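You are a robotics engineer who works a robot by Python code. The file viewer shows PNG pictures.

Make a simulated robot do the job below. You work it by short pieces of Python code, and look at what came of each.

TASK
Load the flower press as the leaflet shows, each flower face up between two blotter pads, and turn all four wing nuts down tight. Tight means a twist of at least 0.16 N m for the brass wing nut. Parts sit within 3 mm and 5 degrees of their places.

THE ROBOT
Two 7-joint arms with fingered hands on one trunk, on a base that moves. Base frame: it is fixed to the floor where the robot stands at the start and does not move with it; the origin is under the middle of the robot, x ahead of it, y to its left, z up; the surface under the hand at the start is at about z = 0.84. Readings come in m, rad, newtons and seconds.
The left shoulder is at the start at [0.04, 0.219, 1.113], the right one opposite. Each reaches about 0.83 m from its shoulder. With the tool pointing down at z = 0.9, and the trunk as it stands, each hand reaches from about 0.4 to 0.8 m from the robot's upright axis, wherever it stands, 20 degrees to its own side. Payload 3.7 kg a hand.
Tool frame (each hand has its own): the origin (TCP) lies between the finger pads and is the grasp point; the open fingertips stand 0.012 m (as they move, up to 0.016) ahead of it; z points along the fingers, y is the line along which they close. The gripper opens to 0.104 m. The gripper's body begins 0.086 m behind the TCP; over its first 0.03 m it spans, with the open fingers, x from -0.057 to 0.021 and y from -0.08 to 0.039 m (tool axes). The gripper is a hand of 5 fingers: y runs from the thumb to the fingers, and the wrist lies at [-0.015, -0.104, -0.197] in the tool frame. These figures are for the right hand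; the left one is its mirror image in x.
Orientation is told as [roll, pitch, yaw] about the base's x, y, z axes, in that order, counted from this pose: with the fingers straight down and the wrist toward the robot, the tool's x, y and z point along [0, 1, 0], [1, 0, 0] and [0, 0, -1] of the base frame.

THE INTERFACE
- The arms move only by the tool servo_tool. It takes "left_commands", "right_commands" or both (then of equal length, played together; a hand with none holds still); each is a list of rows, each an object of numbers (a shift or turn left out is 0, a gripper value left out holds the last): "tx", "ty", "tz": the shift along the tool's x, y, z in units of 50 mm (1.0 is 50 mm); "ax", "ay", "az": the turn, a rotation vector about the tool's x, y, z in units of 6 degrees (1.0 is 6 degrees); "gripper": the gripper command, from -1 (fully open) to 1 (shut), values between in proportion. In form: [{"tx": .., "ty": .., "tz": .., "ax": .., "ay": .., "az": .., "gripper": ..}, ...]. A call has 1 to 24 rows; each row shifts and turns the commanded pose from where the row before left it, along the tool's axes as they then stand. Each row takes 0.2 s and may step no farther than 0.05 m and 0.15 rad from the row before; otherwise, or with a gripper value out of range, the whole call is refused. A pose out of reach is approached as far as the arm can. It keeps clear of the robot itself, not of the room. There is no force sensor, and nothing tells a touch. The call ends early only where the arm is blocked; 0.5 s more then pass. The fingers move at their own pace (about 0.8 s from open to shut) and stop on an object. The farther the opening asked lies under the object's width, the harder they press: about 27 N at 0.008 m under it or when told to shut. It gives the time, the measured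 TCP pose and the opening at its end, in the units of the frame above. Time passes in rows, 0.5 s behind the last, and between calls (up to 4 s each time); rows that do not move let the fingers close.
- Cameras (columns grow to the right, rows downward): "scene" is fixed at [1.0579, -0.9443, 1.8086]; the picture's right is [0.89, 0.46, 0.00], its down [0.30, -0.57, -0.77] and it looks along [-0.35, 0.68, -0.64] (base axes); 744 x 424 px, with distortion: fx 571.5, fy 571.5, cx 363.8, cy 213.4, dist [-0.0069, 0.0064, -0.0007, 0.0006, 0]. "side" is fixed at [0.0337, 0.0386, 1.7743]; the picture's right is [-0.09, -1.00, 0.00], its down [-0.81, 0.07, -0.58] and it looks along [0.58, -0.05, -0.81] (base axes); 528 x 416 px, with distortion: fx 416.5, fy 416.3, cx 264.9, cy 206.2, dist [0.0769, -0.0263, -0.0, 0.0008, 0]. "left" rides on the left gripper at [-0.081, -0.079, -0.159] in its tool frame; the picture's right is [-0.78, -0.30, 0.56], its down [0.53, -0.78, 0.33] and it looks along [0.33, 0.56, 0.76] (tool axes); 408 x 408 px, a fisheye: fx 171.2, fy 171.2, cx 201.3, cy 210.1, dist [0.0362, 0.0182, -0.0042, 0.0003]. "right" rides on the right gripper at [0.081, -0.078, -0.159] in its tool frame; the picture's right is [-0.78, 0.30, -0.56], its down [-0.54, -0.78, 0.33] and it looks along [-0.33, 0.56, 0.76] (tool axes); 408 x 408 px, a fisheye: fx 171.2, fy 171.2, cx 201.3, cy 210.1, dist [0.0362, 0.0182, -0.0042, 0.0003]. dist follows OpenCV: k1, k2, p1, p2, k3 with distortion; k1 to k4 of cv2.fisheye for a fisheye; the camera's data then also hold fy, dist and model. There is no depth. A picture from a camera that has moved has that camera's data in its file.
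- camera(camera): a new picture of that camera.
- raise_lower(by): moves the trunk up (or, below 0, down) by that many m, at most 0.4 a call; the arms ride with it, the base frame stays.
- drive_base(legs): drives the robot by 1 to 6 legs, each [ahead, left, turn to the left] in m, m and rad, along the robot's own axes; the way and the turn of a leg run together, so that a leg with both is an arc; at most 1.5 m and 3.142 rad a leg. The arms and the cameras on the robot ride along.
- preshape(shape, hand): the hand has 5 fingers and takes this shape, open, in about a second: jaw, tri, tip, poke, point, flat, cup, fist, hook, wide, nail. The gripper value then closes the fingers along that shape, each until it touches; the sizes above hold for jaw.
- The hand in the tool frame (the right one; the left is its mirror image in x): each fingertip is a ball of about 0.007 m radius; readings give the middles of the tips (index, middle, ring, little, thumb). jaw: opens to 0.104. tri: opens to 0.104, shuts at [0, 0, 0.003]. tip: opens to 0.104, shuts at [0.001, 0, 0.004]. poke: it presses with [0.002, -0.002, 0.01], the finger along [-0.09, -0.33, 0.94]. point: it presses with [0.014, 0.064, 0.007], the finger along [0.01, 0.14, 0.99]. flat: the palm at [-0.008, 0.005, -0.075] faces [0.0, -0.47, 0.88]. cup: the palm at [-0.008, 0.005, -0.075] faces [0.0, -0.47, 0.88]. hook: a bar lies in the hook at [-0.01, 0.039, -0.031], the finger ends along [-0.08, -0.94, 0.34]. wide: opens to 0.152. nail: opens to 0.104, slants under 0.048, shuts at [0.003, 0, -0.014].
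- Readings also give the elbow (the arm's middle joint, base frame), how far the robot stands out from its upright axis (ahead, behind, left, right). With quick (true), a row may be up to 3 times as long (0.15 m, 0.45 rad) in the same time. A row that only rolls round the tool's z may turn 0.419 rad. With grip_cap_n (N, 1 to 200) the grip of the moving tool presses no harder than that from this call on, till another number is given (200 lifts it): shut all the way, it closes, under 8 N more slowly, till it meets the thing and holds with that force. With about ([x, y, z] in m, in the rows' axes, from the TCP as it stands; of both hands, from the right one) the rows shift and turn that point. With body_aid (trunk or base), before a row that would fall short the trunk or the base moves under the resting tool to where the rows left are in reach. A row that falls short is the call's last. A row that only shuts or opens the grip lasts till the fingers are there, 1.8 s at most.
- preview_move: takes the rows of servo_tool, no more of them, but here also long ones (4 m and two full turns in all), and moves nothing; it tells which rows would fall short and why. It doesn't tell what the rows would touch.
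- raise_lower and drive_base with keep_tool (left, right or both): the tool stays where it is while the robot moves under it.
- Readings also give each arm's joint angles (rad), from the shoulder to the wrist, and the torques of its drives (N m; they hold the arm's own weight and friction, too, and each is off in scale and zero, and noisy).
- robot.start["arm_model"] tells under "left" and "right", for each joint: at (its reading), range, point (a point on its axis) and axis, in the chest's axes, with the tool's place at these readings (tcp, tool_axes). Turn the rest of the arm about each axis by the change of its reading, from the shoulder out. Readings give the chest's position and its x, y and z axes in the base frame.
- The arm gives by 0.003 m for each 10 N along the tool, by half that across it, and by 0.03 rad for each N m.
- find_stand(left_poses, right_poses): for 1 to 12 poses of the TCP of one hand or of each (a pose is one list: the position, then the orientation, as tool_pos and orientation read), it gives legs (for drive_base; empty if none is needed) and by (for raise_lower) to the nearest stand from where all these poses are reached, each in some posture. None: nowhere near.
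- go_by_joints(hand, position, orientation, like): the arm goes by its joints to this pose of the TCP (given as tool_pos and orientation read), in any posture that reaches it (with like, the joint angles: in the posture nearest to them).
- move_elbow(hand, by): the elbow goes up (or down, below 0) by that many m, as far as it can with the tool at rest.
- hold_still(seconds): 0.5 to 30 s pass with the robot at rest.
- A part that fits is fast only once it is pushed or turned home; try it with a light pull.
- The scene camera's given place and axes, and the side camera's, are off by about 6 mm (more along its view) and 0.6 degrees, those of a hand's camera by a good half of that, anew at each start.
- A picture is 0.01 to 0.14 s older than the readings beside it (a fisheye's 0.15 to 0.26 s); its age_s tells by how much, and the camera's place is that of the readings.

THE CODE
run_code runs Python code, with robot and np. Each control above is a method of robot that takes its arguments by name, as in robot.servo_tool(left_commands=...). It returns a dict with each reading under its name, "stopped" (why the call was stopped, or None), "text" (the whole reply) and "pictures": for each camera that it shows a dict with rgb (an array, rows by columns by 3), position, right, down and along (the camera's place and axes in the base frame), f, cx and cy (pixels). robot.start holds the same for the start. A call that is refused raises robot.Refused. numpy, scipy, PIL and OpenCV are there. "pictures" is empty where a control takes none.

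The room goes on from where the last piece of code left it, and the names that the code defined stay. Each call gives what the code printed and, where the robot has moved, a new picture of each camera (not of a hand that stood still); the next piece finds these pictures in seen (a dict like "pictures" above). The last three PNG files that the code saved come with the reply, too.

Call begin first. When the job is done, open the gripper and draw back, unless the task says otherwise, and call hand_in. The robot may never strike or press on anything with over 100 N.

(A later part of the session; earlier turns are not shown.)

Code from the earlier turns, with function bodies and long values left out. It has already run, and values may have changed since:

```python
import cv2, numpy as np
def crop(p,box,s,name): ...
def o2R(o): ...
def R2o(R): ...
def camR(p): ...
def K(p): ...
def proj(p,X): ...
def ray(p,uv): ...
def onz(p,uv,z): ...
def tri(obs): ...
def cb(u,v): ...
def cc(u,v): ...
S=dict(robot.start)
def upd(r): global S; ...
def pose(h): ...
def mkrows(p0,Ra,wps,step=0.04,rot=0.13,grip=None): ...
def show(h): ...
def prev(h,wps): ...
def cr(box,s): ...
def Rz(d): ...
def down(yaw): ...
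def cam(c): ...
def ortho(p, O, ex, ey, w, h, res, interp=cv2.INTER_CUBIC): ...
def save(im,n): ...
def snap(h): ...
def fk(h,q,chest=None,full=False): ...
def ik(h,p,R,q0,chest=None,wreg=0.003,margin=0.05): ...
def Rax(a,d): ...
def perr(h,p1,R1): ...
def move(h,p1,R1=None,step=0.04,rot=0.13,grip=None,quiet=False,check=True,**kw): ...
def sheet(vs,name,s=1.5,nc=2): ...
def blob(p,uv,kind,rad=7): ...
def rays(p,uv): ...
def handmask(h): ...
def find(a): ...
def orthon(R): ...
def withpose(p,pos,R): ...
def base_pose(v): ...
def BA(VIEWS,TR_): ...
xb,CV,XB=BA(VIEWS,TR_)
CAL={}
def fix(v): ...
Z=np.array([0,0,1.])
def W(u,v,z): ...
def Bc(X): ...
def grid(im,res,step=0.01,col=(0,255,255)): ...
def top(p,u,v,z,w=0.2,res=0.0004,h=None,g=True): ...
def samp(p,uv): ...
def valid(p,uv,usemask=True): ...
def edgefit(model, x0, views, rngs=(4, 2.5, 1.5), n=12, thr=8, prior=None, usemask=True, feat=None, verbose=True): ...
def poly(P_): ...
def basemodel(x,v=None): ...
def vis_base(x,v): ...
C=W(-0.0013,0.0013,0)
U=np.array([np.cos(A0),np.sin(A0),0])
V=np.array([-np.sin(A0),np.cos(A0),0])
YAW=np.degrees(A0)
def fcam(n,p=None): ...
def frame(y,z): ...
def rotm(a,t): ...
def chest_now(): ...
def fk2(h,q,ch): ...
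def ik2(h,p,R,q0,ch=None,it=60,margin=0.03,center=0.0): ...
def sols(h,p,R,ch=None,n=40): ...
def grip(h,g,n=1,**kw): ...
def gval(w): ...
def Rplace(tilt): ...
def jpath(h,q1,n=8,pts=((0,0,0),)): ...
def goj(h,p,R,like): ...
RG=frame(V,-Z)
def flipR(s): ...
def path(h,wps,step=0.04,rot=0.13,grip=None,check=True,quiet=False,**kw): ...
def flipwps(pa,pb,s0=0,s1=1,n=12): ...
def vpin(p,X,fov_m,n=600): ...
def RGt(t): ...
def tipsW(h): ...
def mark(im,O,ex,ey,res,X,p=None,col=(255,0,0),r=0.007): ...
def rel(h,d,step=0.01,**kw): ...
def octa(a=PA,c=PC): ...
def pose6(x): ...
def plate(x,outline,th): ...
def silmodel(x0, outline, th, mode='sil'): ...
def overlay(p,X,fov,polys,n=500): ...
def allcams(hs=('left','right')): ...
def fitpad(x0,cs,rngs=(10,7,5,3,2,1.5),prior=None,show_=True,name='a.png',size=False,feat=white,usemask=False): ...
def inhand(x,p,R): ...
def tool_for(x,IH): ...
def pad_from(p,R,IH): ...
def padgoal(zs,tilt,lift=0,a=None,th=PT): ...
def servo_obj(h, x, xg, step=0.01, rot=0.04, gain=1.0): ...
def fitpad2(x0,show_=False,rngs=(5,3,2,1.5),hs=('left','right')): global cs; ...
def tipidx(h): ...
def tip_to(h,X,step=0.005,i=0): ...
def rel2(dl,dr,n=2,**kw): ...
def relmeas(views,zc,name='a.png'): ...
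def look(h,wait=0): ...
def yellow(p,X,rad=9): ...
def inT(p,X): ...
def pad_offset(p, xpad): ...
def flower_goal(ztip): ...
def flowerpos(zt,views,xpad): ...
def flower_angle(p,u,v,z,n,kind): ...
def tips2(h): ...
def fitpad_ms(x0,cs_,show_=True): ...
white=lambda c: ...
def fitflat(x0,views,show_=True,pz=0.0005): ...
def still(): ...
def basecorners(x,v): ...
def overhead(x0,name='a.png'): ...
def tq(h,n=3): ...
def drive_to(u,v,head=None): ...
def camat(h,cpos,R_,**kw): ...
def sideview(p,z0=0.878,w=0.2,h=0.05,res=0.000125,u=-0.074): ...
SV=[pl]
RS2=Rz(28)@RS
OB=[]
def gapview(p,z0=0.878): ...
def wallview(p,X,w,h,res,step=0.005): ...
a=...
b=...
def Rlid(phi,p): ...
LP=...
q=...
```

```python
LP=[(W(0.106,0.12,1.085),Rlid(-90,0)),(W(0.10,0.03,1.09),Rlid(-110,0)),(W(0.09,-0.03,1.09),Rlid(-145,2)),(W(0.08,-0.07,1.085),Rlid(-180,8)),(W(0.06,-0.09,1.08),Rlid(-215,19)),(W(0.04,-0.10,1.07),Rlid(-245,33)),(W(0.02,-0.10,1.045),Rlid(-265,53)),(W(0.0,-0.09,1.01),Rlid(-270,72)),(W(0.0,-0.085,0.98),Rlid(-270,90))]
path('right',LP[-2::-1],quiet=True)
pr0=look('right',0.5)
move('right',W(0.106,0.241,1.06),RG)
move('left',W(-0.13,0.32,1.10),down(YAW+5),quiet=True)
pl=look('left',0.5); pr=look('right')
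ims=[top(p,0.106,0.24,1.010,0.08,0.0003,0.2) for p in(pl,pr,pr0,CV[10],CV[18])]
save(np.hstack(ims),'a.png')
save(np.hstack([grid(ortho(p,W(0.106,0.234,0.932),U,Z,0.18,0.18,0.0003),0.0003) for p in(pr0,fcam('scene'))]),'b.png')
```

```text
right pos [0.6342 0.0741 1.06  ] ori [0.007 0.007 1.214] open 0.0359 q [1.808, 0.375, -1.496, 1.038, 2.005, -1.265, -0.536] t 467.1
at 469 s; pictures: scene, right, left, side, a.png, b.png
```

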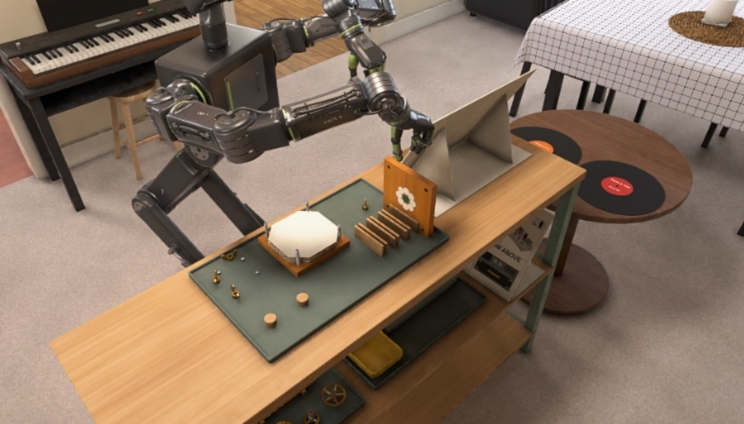

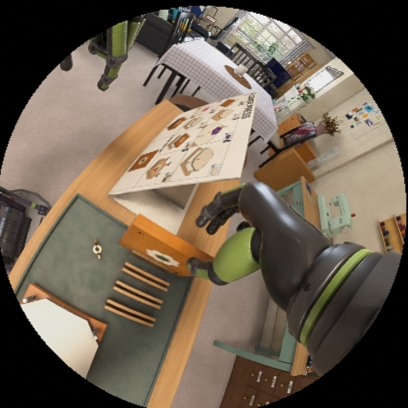

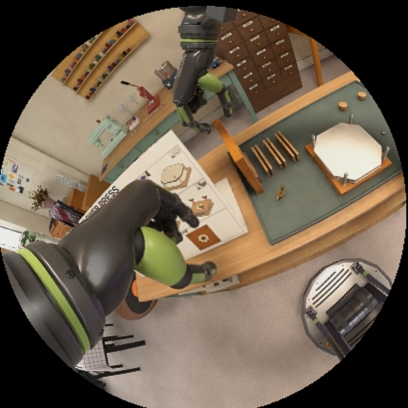

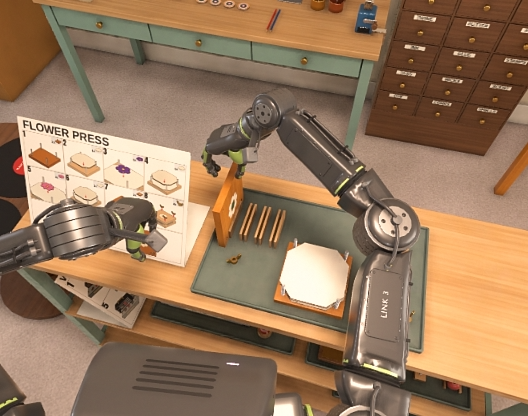

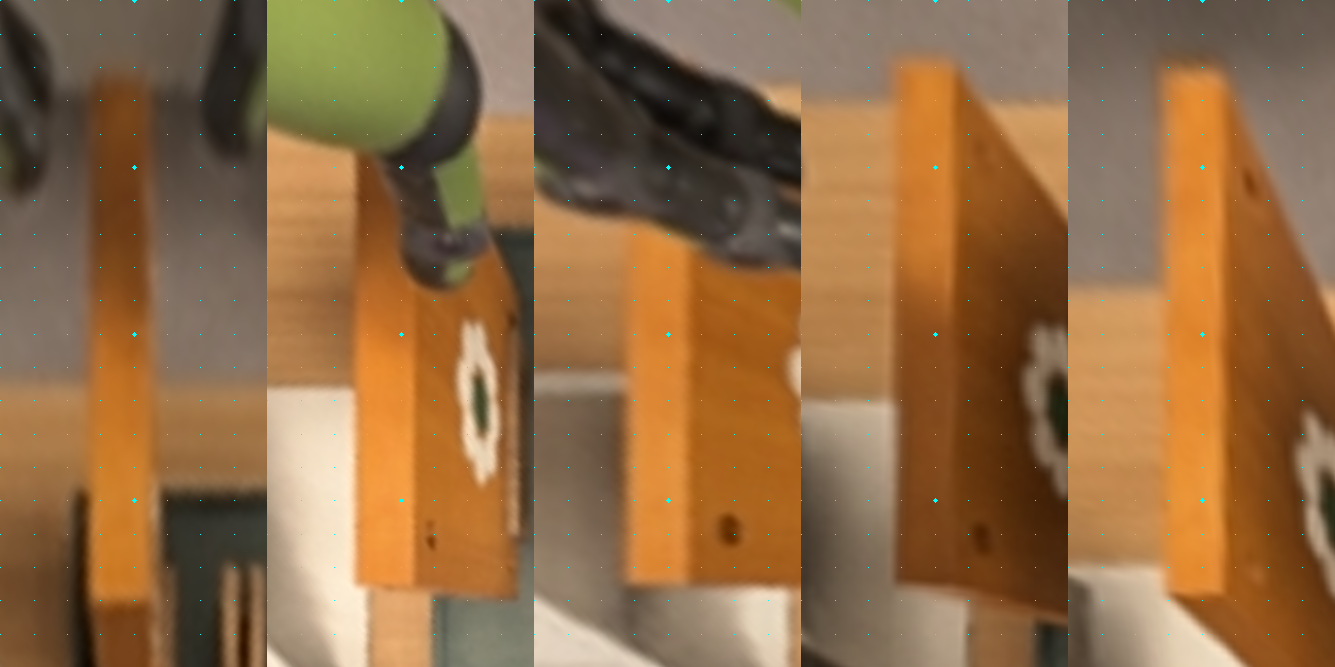

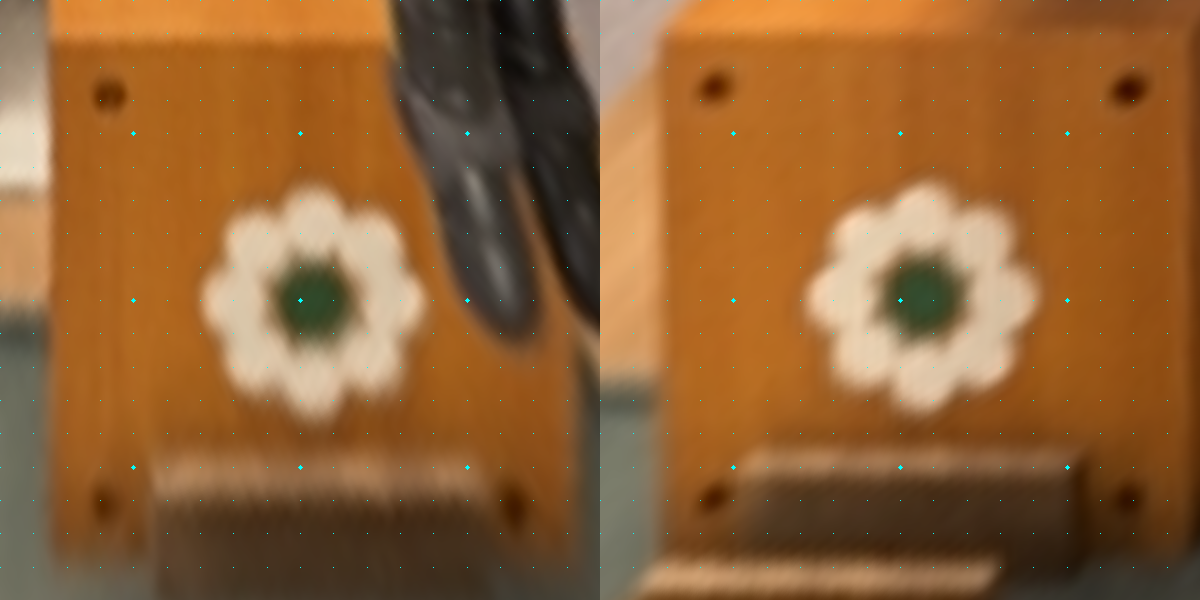

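```python
grip('right',gval(0.032))
move('right',W(0.110,0.2437,1.03),RG,step=0.015,quiet=True); look('right',0.5)
move('right',W(0.110,0.2437,0.9965),RG,step=0.008)
t0_=tq('right')
grip('right',gval(0.008),3,grip_cap_n=200); print(S['right_opening'],np.array(S['right_fingertips'])[[0,1,4]].ravel())
a=look('right'); rel('right',[0,0,0.015],0.004); b=look('right',0.5); print(S['right_opening'],np.array(S['right_fingertips'])[[0,1,4]].ravel(),(tq('right')-t0_).round(2))
def handview(p,y=-0.009): return grid(ortho(p,p['tp']+p['tR']@[0,y,0.06],p['tR'][:,0],-p['tR'][:,2],0.2,0.2,0.0005),0.0005)
pl=look('left')
save(np.hstack([handview(a),handview(b),vpin(pl,W(0.11,0.244,1.0),0.14,400)]),'a.png')
```

```text
right pos [0.6415 0.0746 0.9954] ori [-0.008  0.005  1.218] open 0.0327 q [1.712, 0.401, -1.539, 1.1, 1.967, -1.143, -0.559] t 473.2
0.0143 [ 0.0088  0.014   0.0036 -0.0095  0.0136  0.0034  0.     -0.0126  0.0021]
0.0141 [ 0.0088  0.014   0.0036 -0.0087  0.0137  0.003  -0.0001 -0.0134  0.0022] [1.63 0.25 0.92 0.   0.16 0.22 0.03]
at 480 s; pictures: scene, right, side, a.png
```

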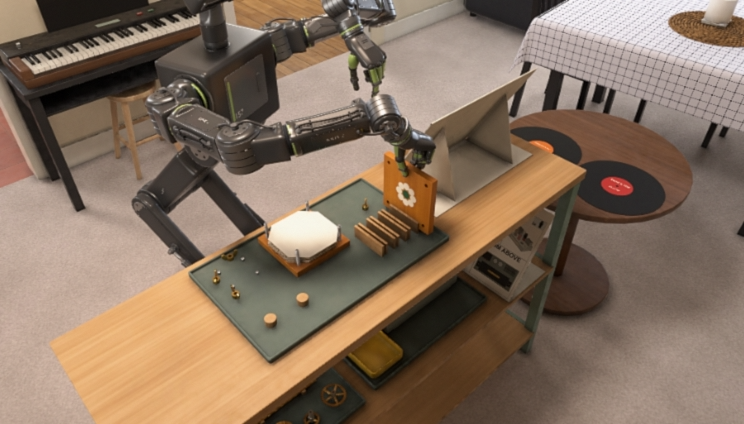

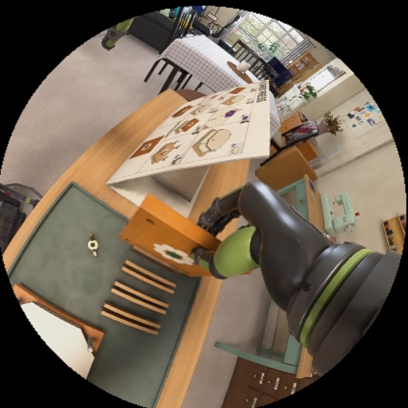

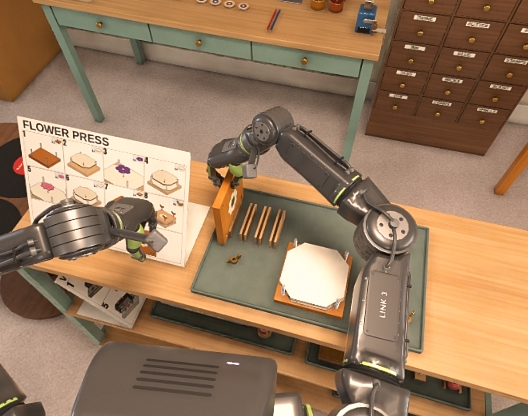

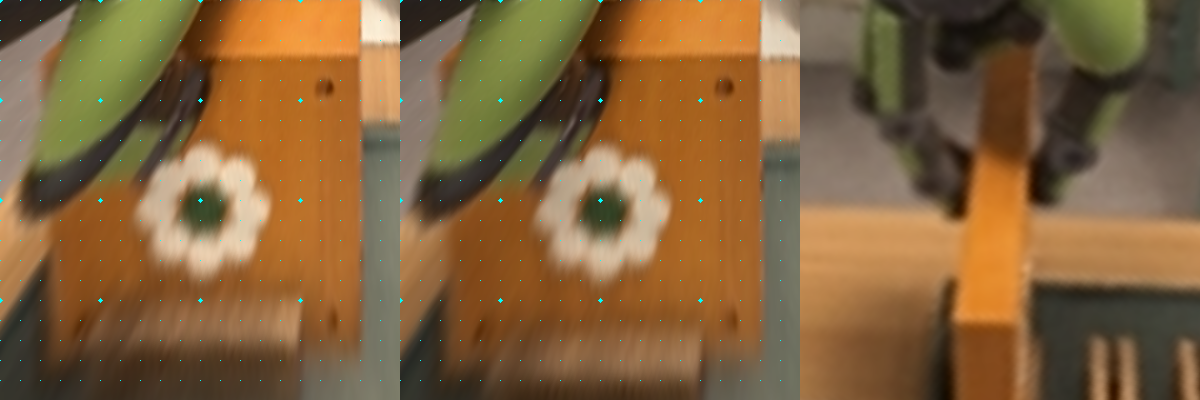

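```python
def green(p,uv,rad=14):
    u,v=int(round(uv[0])),int(round(uv[1])); w=p['rgb'][v-rad:v+rad+1,u-rad:u+rad+1].astype(float)
    s=(w[...,1]-w[...,0])/(w[...,1]+w[...,0]+10); m=(s>0.1).astype(np.uint8); n,lab=cv2.connectedComponents(m)
    if n<2: return None
    k=1+np.argmax([(s*(lab==i)).sum() for i in range(1,n)]); yy,xx=np.nonzero(lab==k); ww=s[yy,xx]
    return np.array([u-rad+(xx*ww).sum()/ww.sum(),v-rad+(yy*ww).sum()/ww.sum()])
g0=green(b,proj(b,b['tp']+b['tR']@[0.002,-0.009,0.066])[0],8); print(g0)
rel('right',[0,0,0.035],0.006); rel('right',[0,0,0.03],0.01)
HV=[]; g=g0
for w in [(W(0.108,0.2,1.085),RG)]+LP[:6]:
    move('right',*w,step=0.025,rot=0.09,quiet=True); pr=look('right'); g=green(pr,g,8); print(g,S['right_opening']); HV.append(handview(pr))
    if g is None or np.linalg.norm(g-g0)>6: break
save(np.hstack([HV[0]]+HV[-3:]),'a.png')
```

```text
[171.9883 254.196 ]
[172.5336 255.0186] 0.014
[173.1027 255.3273] 0.0131
[173.5044 255.0045] 0.0131
[173.9542 254.9805] 0.0132
None 0.0136
at 490 s; pictures: scene, right, side, a.png
```

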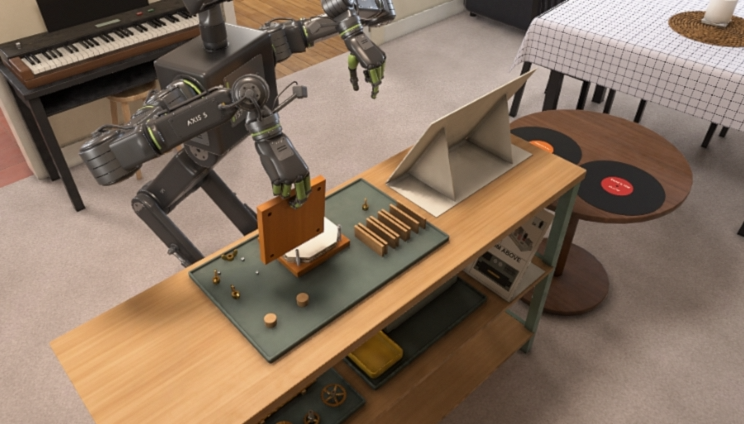

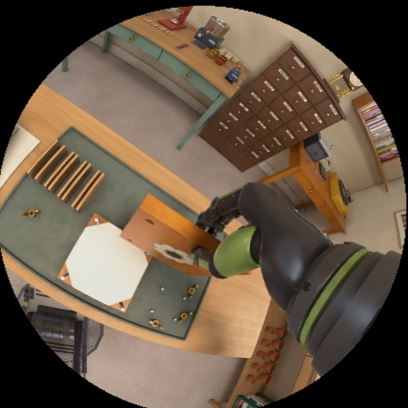

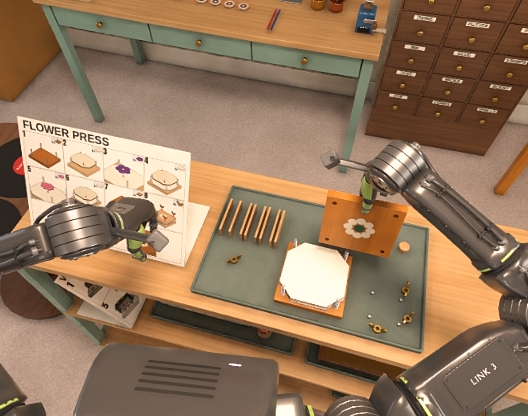

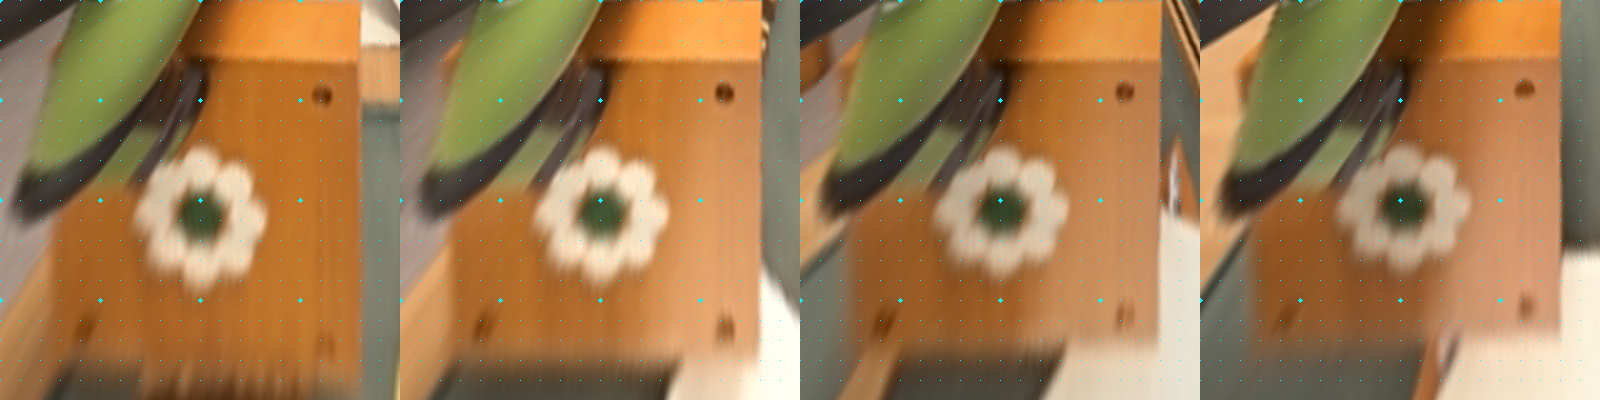

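```python
HV=[]
for w in LP[4:7]:
    move('right',*w,step=0.025,rot=0.09,quiet=True); pr=look('right'); print(S['right_opening'],np.array(S['right_fingertips'])[[0,1,4]].ravel()); HV.append(handview(pr))
save(np.hstack(HV),'a.png')
```

```text
0.0136 [ 0.0098  0.0137  0.0044 -0.0089  0.0142  0.0036  0.0001 -0.0137  0.0022]
0.0136 [ 0.0098  0.0137  0.0044 -0.0089  0.0142  0.0036  0.0001 -0.0137  0.0022]
0.0137 [ 0.009   0.0127  0.0034 -0.0088  0.0129  0.0026  0.0001 -0.0137  0.0022]
at 496 s; pictures: scene, right, side, a.png
```

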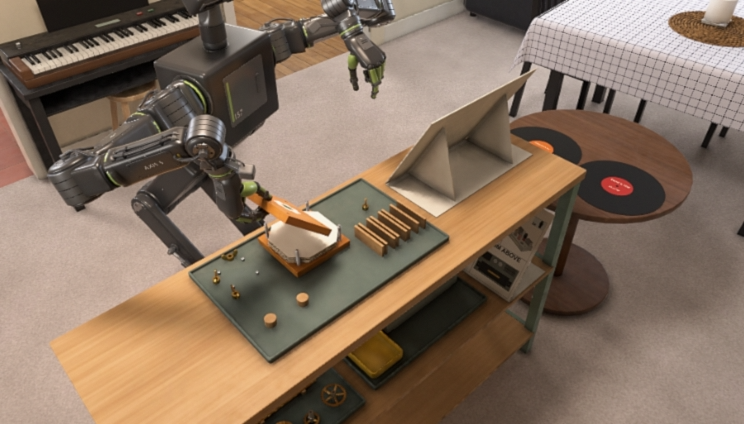

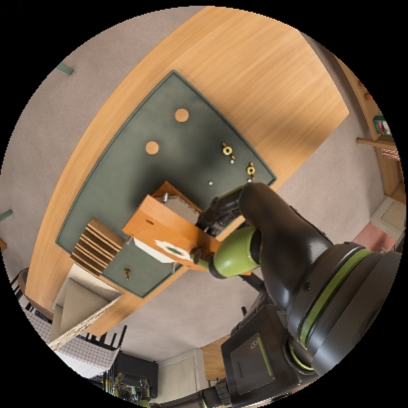

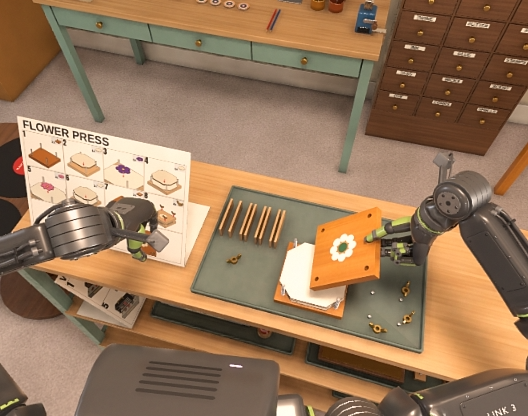

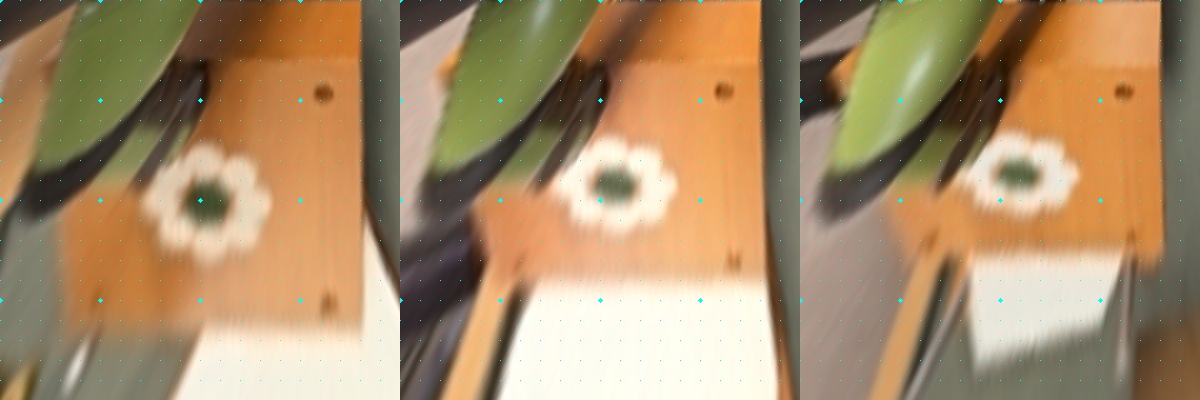

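```python
LA,LT=0.0795,0.018
SQ=np.array([[LA,LA],[LA,-LA],[-LA,-LA],[-LA,LA]])
def lidmodel(x0,top_all=False):
    T0,B0=plate(x0,SQ,LT); c0,R0_=pose6(x0)
    def m(x,v):
        T,B=plate(x,SQ,LT); out=[]
        for i in range(4):
            j=(i+1)%4; nr=(T0[i]+T0[j])/2-T0.mean(0); d=v['position']-T0[i]; facing=d@nr/np.linalg.norm(d)/np.linalg.norm(nr)
            if facing<0 or facing>0.35: out.append((T[i],T[j]))
            if facing>0: out.append((B[i],B[j]))
        return out
    return m
def holes(x,top=True):
    c,R=pose6(x); return c+np.array([[a*.062,b*.062,LT/2 if top else -LT/2] for a,b in[(1,1),(1,-1),(-1,-1),(-1,1)]])@R.T
def showlid(x,views,name='a.png'):
    T,B=plate(x,SQ,LT); c,R=pose6(x); t=np.linspace(0,2*np.pi,16,endpoint=False); ci=np.c_[np.cos(t),np.sin(t),0*t]@R.T*0.0043
    save(np.hstack([overlay(p,c,0.25,[(T,(0,255,255))]+[(h+ci,(0,255,255)) for h in holes(x)],400) for p in views]),name)
def fitlid(x0,views,rngs=(4,3,2,1.5),show_=True,prior=None):
    x=edgefit(lidmodel(x0),x0,views,rngs=rngs,thr=8,usemask=True,verbose=False,prior=prior,n=16)
    print('lid',(x[:3]*1000).round(1),np.degrees(x[3:6]).round(1))
    if show_: showlid(x,views)
    return x
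move('right',W(0.0,-0.09,1.015),Rlid(-270,72),step=0.025,rot=0.09,quiet=True)
move('right',W(0.0,-0.08,0.975),Rlid(-270,92),step=0.02,rot=0.09,quiet=True); print(S['right_opening'],np.array(S['right_fingertips'])[[0,1,4]].ravel())
move('left',W(-0.03,0.13,1.06),down(YAW),quiet=True)
cs=allcams(); xl=np.array([0.0,-0.012,0.967,-0.11,0,0]); xl=fitlid(xl,cs,rngs=(8,6,4,3,2,1.5)); print(Bc(cs[1]['tp']))
```

```text
0.014 [ 0.009   0.0127  0.0034 -0.0105  0.0135  0.0028  0.0001 -0.0137  0.0022]
lid [  0.3 -12.4 964.8] [-8.5 -0.4  0.8]
[ 0.001  -0.0802  0.9745]
at 501 s; pictures: scene, right, left, side, a.png
```

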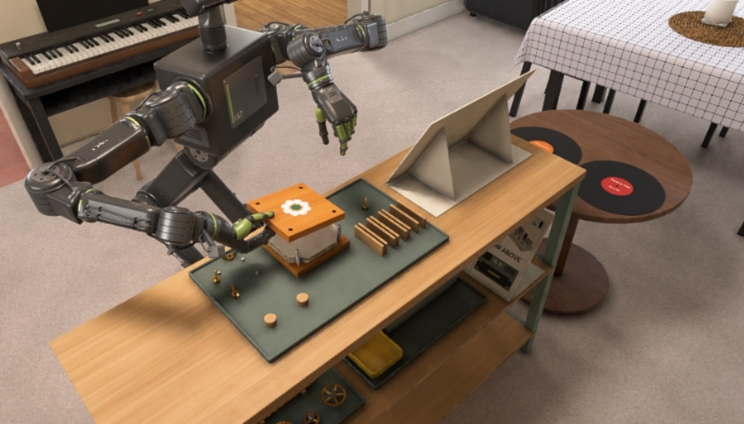

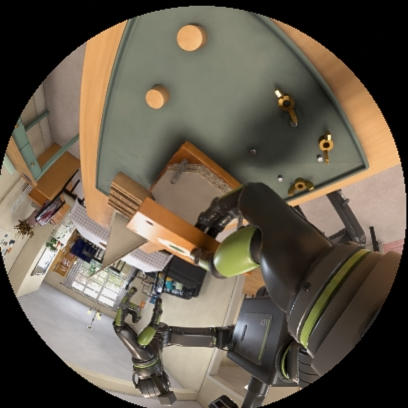

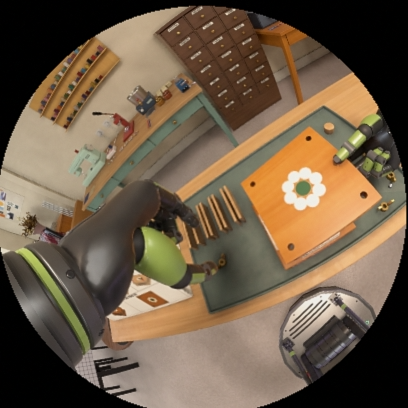

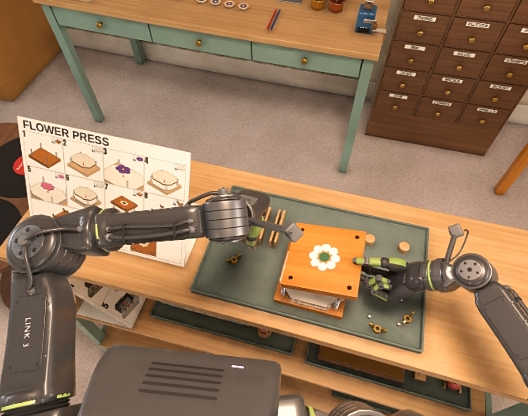

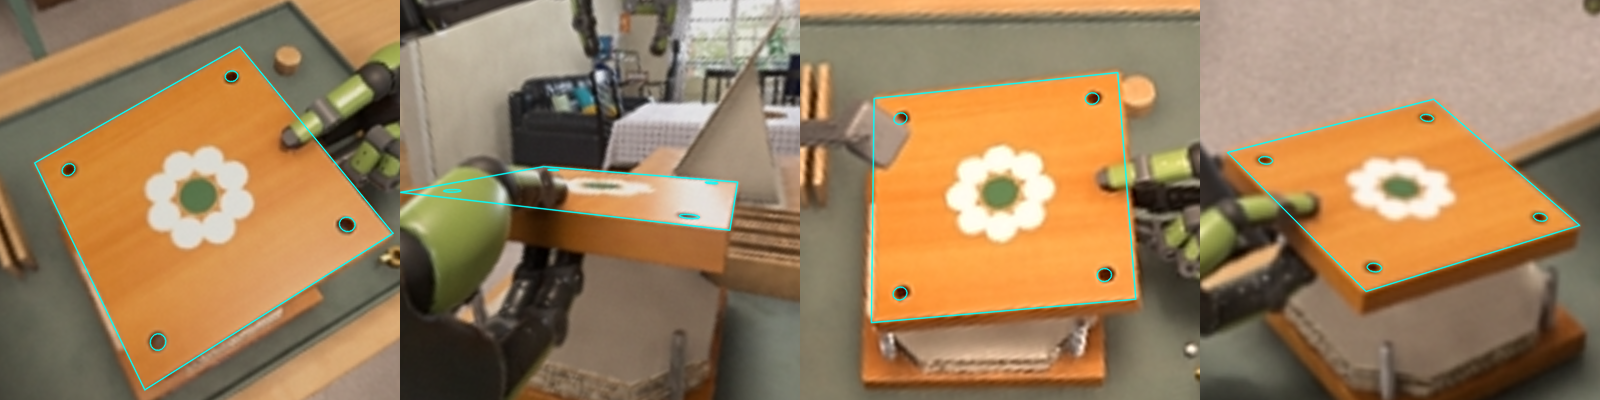

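```python
ZT=0.9157
xg=np.array([0,-0.0095,0.938,np.radians(-4.5),0,0]); servo_obj('right',xl,xg,step=0.008,rot=0.03); cs=allcams(); xl=fitlid(xg,cs,show_=False)
xg[2]=0.9302; servo_obj('right',xl,xg,step=0.003,rot=0.02); cs=allcams(); xl=fitlid(xg,cs); print(Bc(tipsW('right'))[[0,1,4]])
```

```text
lid [  1.7 -10.  937.2] [-4.7 -0.9 -1.1]
lid [ -0.1 -10.  931.9] [-4.4 -0.3 -0.1]
[[ 0.007  -0.073   0.9242]
 [-0.0104 -0.0732  0.9237]
 [-0.0023 -0.0763  0.9511]]
at 503 s; pictures: scene, right, side, a.png
```

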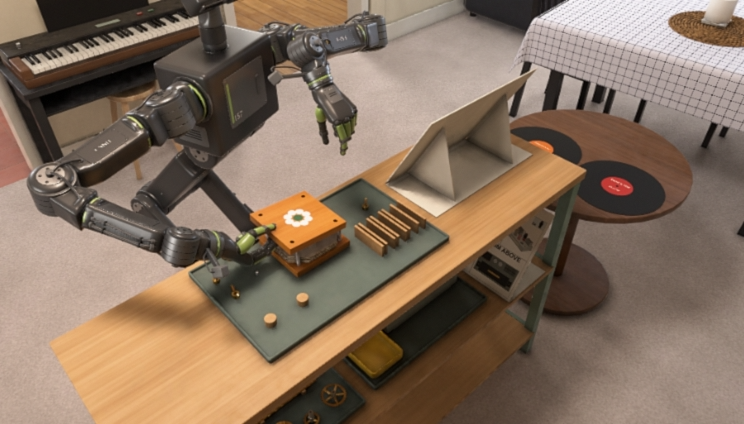

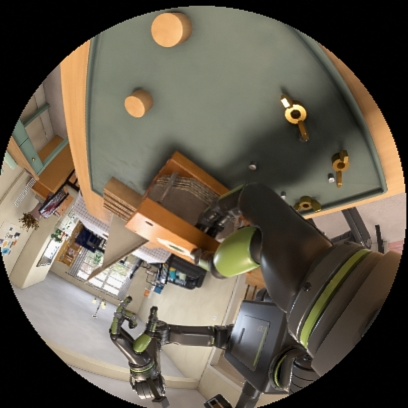

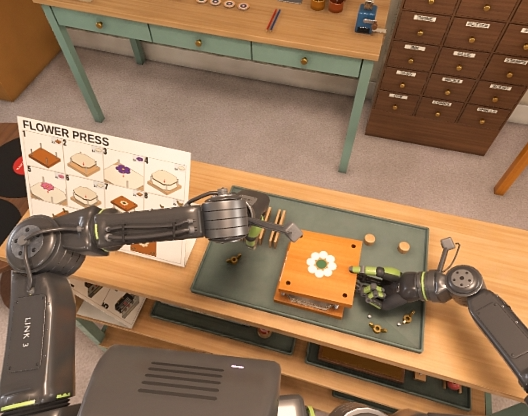

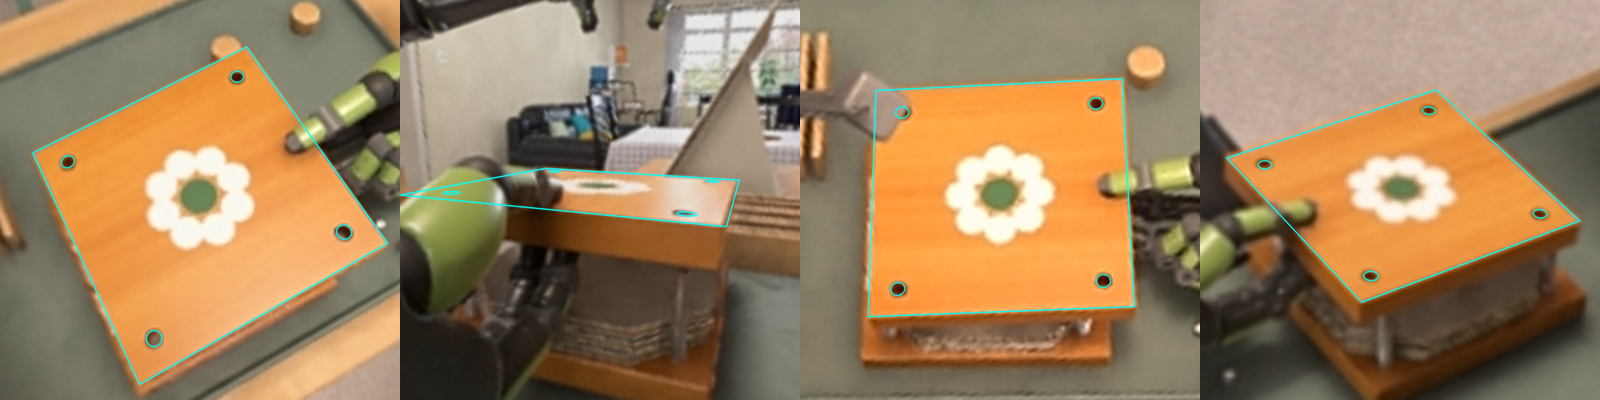

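```python
rel('right',[0,0,-0.004],0.001); cs=allcams(); xl=fitlid(xl-[0,0,0.003,0,0,0],cs,show_=False)
p,R=pose('right'); c=p+R@[0,0,0.003]; R2=Rax(U,-7)@R
move('right',c+[0,0,-0.004]-R2@[0,0,0.003],R2,step=0.001,rot=0.02,quiet=True); cs=allcams(); xl=fitlid(xl-[0,0,0.002,-0.03,0,0],cs,show_=False); print(Bc(tipsW('right'))[[0,1,4]])
rel('right',[0,0,-0.003],0.001); cs=allcams(); xl=fitlid(xl-[0,0,0.0015,-0.02,0,0],cs); print(Bc(tipsW('right'))[[0,1,4]])
save(vpin(cs[1],W(0,-0.075,0.90),0.1,700),'b.png')
```

```text
lid [ -0.8 -10.1 929.3] [-3.5  0.  -0.1]
lid [ -0.1  -8.9 926.5] [-1.5  0.1 -0.2]
[[ 0.0052 -0.0736  0.9145]
 [-0.0109 -0.0737  0.9149]
 [-0.0022 -0.076   0.9424]]
lid [ -0.4  -9.3 925.2] [ 0.   0.1 -0.4]
[[ 0.0074 -0.0737  0.913 ]
 [-0.0093 -0.0734  0.9116]
 [-0.0018 -0.0758  0.9396]]
at 507 s; pictures: scene, right, side, a.png, b.png
```

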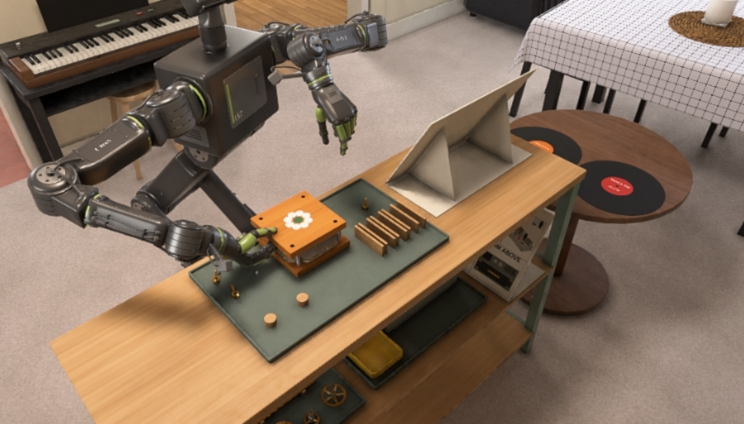

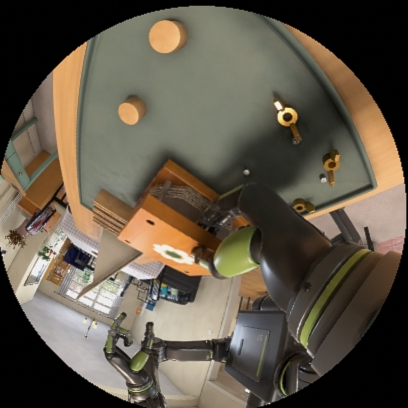

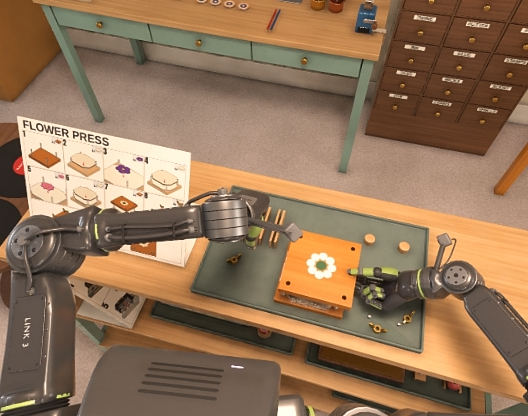

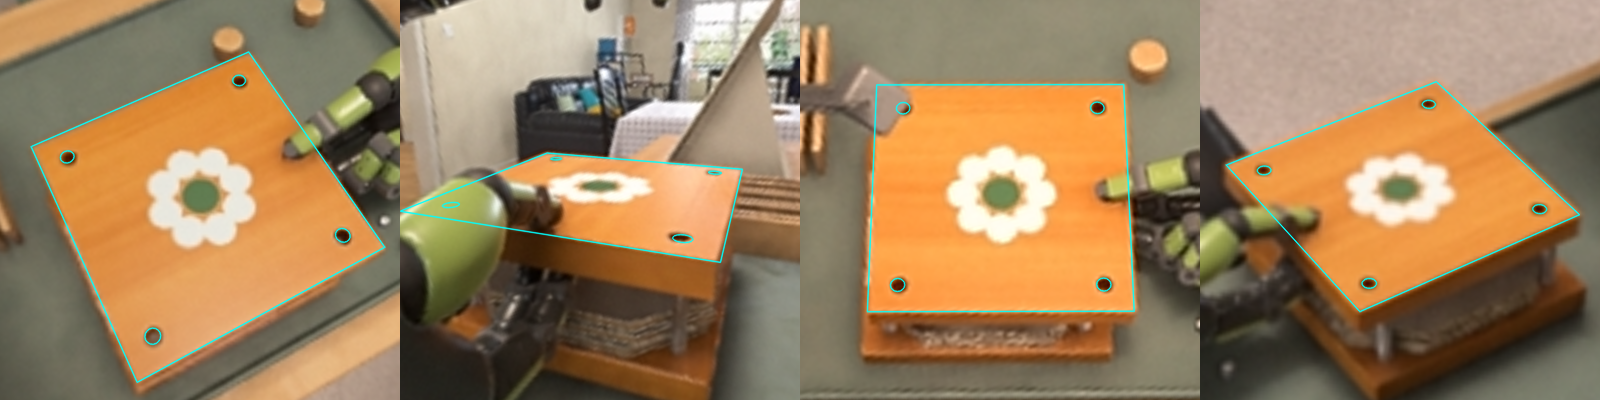

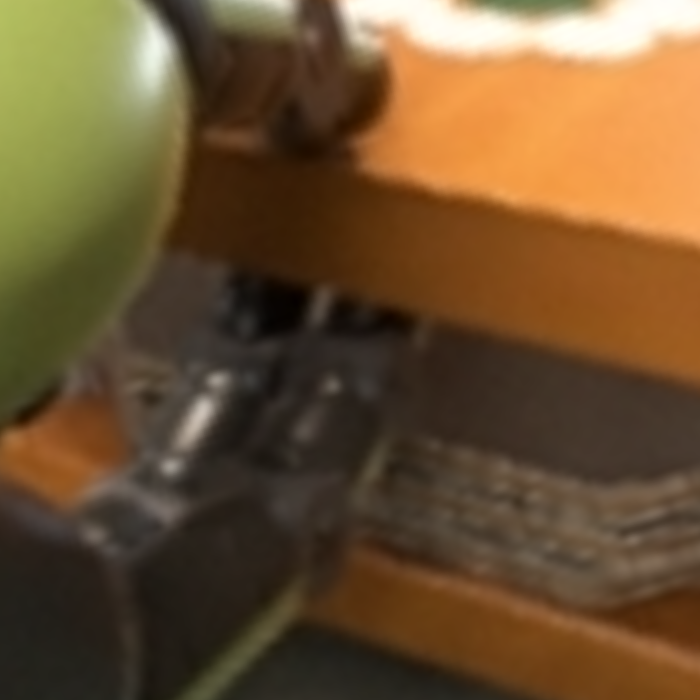

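```python
grip('right',gval(0.023),1); print(S['right_opening'],Bc(tipsW('right'))[[0,1,4]])
rel('right',-0.012*V,0.002); rel('right',-0.022*V+0.002*Z,0.004)
rel('right',-0.01*V+0.05*Z,0.015)
cs=allcams(); xl=fitlid(xl,cs)
```

```text
0.0224 [[ 0.0065 -0.0738  0.9079]
 [-0.0098 -0.0749  0.9067]
 [-0.0014 -0.0746  0.9444]]
lid [  0.3  -9.  924.9] [0.3 0.2 0.1]
at 513 s; pictures: scene, right, side, a.png
```

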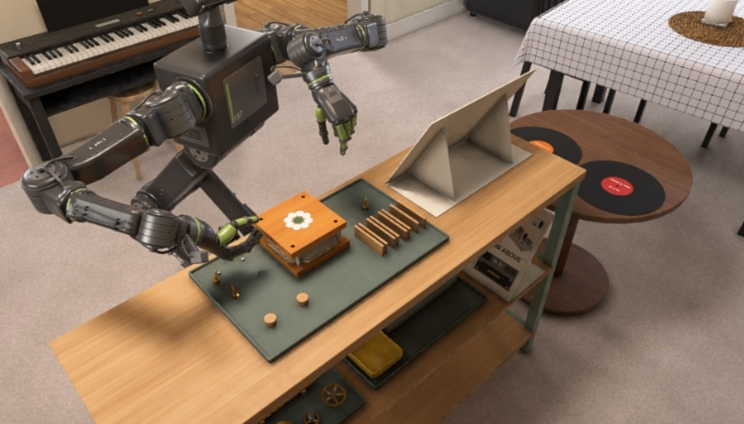

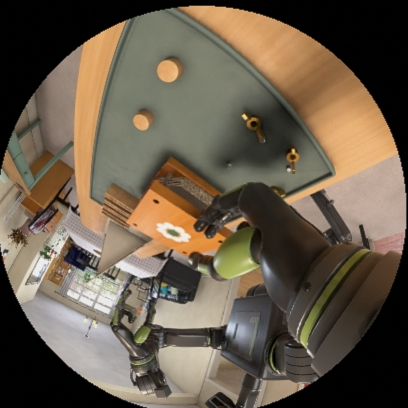

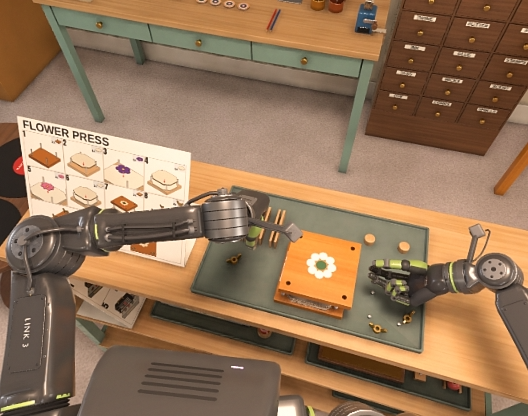

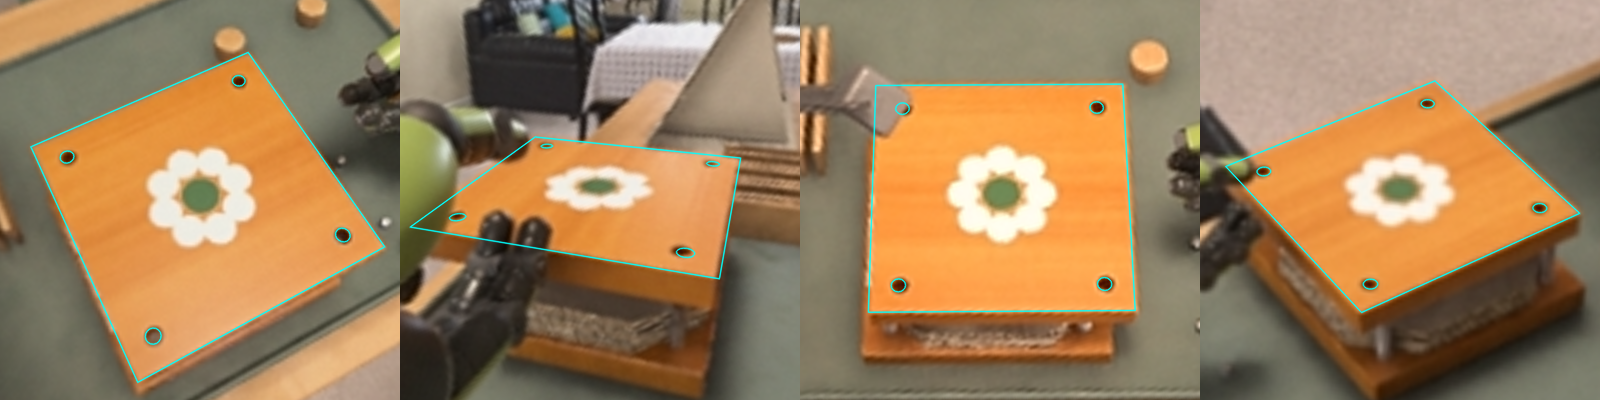

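```python
move('right',W(0.0,-0.12,1.02),Rlid(-270,85),quiet=True)
path('right',[(W(0.02,-0.13,1.045),Rlid(-265,53)),(W(0.04,-0.14,1.06),Rlid(-245,33)),(W(0.06,-0.15,1.06),Rlid(-215,15)),(W(0.08,-0.17,1.06),Rlid(-180,0))],quiet=True)
upd(robot.preshape(shape='tip',hand='right')); grip('right',gval(0.06)); grip('left',gval(0.06))
move('left',W(-0.02,0.22,1.08),down(YAW+10),quiet=True)
def drive_to(u,v,head):
    x,y,th=S['robot x, y, heading']; tgt=W(u,v,0); dth=np.radians(head)-th
    d=Rz(-np.degrees(th))@np.array([tgt[0]-x,tgt[1]-y,0])
    legs=[[float(d[0]),float(d[1]),0.0]]+([[0.0,0.0,float(dth)]] if abs(dth)>0.01 else [])
    r=upd(robot.drive_base(legs=legs)); x,y,th=S['robot x, y, heading']; print('robot',Bc([x,y,0])[:2],np.degrees(th))
drive_to(-0.53,0.0,YAW); show('left'); show('right'); print(Bc(pose('left')[0]),Bc(pose('right')[0]))
s35,c35=np.sin(np.radians(35)),np.cos(np.radians(35))
RQ={'right':frame(U,s35*V-c35*Z),'left':frame(U,-s35*V-c35*Z)}
for h,sg in(('left',1),('right',-1)):
    for z in(0.93,0.90):
        q,e,el=ik2(h,W(0,sg*0.09,z),RQ[h],S[h+'_joint angles']); print(h,q.round(2),e,Bc(el))
```

```text
robot [-0.5335  0.0014] -19.7670439320134
left pos [ 0.3861 -0.1118  1.0812] ori [ 0.005  0.    -0.53 ] open 0.0615 q [1.836, 0.281, -1.314, 1.745, 1.257, -1.662, 1.237] t 524.5
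right pos [ 0.2096 -0.4732  1.0603] ori [ 0.002  0.002 -0.705] open 0.0607 q [2.046, 1.464, -1.545, 1.995, 1.326, -1.583, 0.834] t 524.5
[-0.0645 -0.0191  1.0812] [-0.1043 -0.4193  1.0603]
left [ 1.27  0.85 -1.26  1.89  1.08 -0.9   1.3 ] 9.12989148380271e-06 [-0.28    0.4479  1.0469]
left [ 1.22  0.85 -1.3   1.88  1.02 -0.84  1.31] 2.3103344473187526e-05 [-0.2831  0.4478  1.0366]
right [ 1.63  0.9  -1.72  1.91  1.12 -0.68  1.46] 0.0001231941274214484 [-0.2751 -0.4521  1.1167]
right [ 1.57  0.89 -1.76  1.9   1.03 -0.63  1.51] 9.59809210857656e-07 [-0.2729 -0.4502  1.1051]
at 524 s; pictures: scene, right, left, side
```

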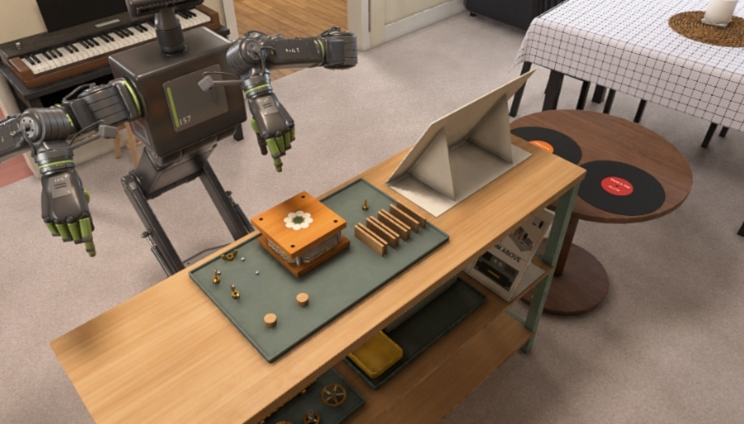

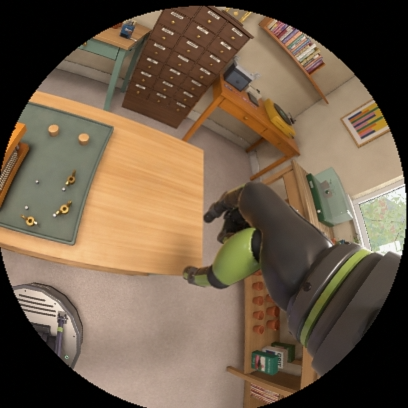

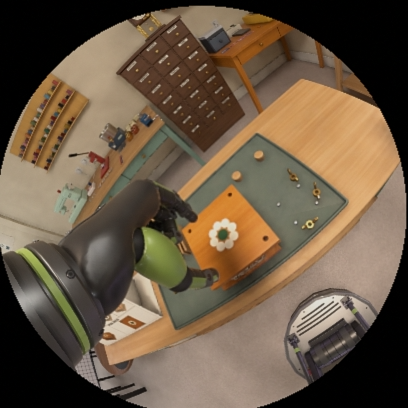

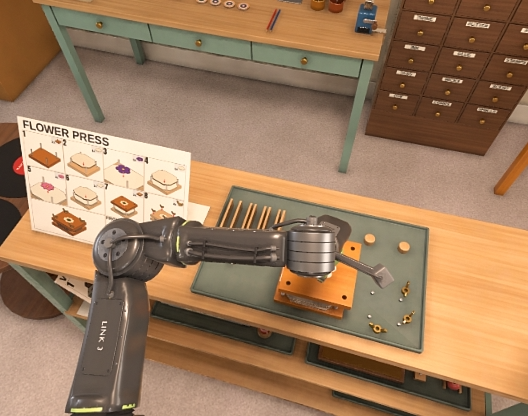

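```python
for h in RQ:
    print(h,np.array(S[h+'_fingertips'])[[0,4]].ravel())
    R_=RQ[h]@Rax([1,0,0],-1.2); d=R_@np.array([0,0.0735,0.0015]); print(Bc(C+d)); RQ[h]=R_
OFF=np.array([0,-0.0007,0.0037])
def tipmid(h,v,z,u=0): return W(u,v,z)-RQ[h]@OFF
move('left',tipmid('left',0.10,1.03),RQ['left'],quiet=True)
move('right',tipmid('right',-0.12,1.03),RQ['right'],quiet=True)
for h,v in(('left',0.087),('right',-0.105)):
    move(h,tipmid(h,v+np.sign(v)*0.005,0.96),RQ[h],step=0.02,quiet=True); look(h,0.5); move(h,tipmid(h,v,0.925),RQ[h],step=0.01)
upd(robot.hold_still(seconds=0.5)); cs=allcams(); xl=fitlid(xl,cs)
for h in RQ: print(Bc(tipsW(h))[[0,4]])
```

```text
right [ 0.0001  0.037   0.0046  0.     -0.0365  0.0028]
[ 0.0735 -0.      0.    ]
left [ 0.      0.0375  0.0051  0.0003 -0.0379  0.0032]
[0.0735 0.     0.    ]
left pos [ 0.4842 -0.0313  0.928 ] ori [-0.615 -0.015 -0.345] open 0.0615 q [1.182, 0.841, -1.182, 1.915, 1.016, -0.93, 1.299] t 531.8
right pos [ 0.4182 -0.216   0.9265] ori [ 0.612 -0.02  -0.371] open 0.0607 q [1.538, 0.955, -1.642, 1.93, 1.077, -0.693, 1.435] t 535.0
lid [  0.3 -10.1 924.3] [0.1 0.1 0.1]
[[ 0.0393 -0.1038  0.9236]
 [-0.0342 -0.1037  0.9236]]
[[ 0.0375  0.0876  0.9233]
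 [-0.0379  0.0882  0.9236]]
at 535 s; pictures: scene, right, left, side, a.png
```

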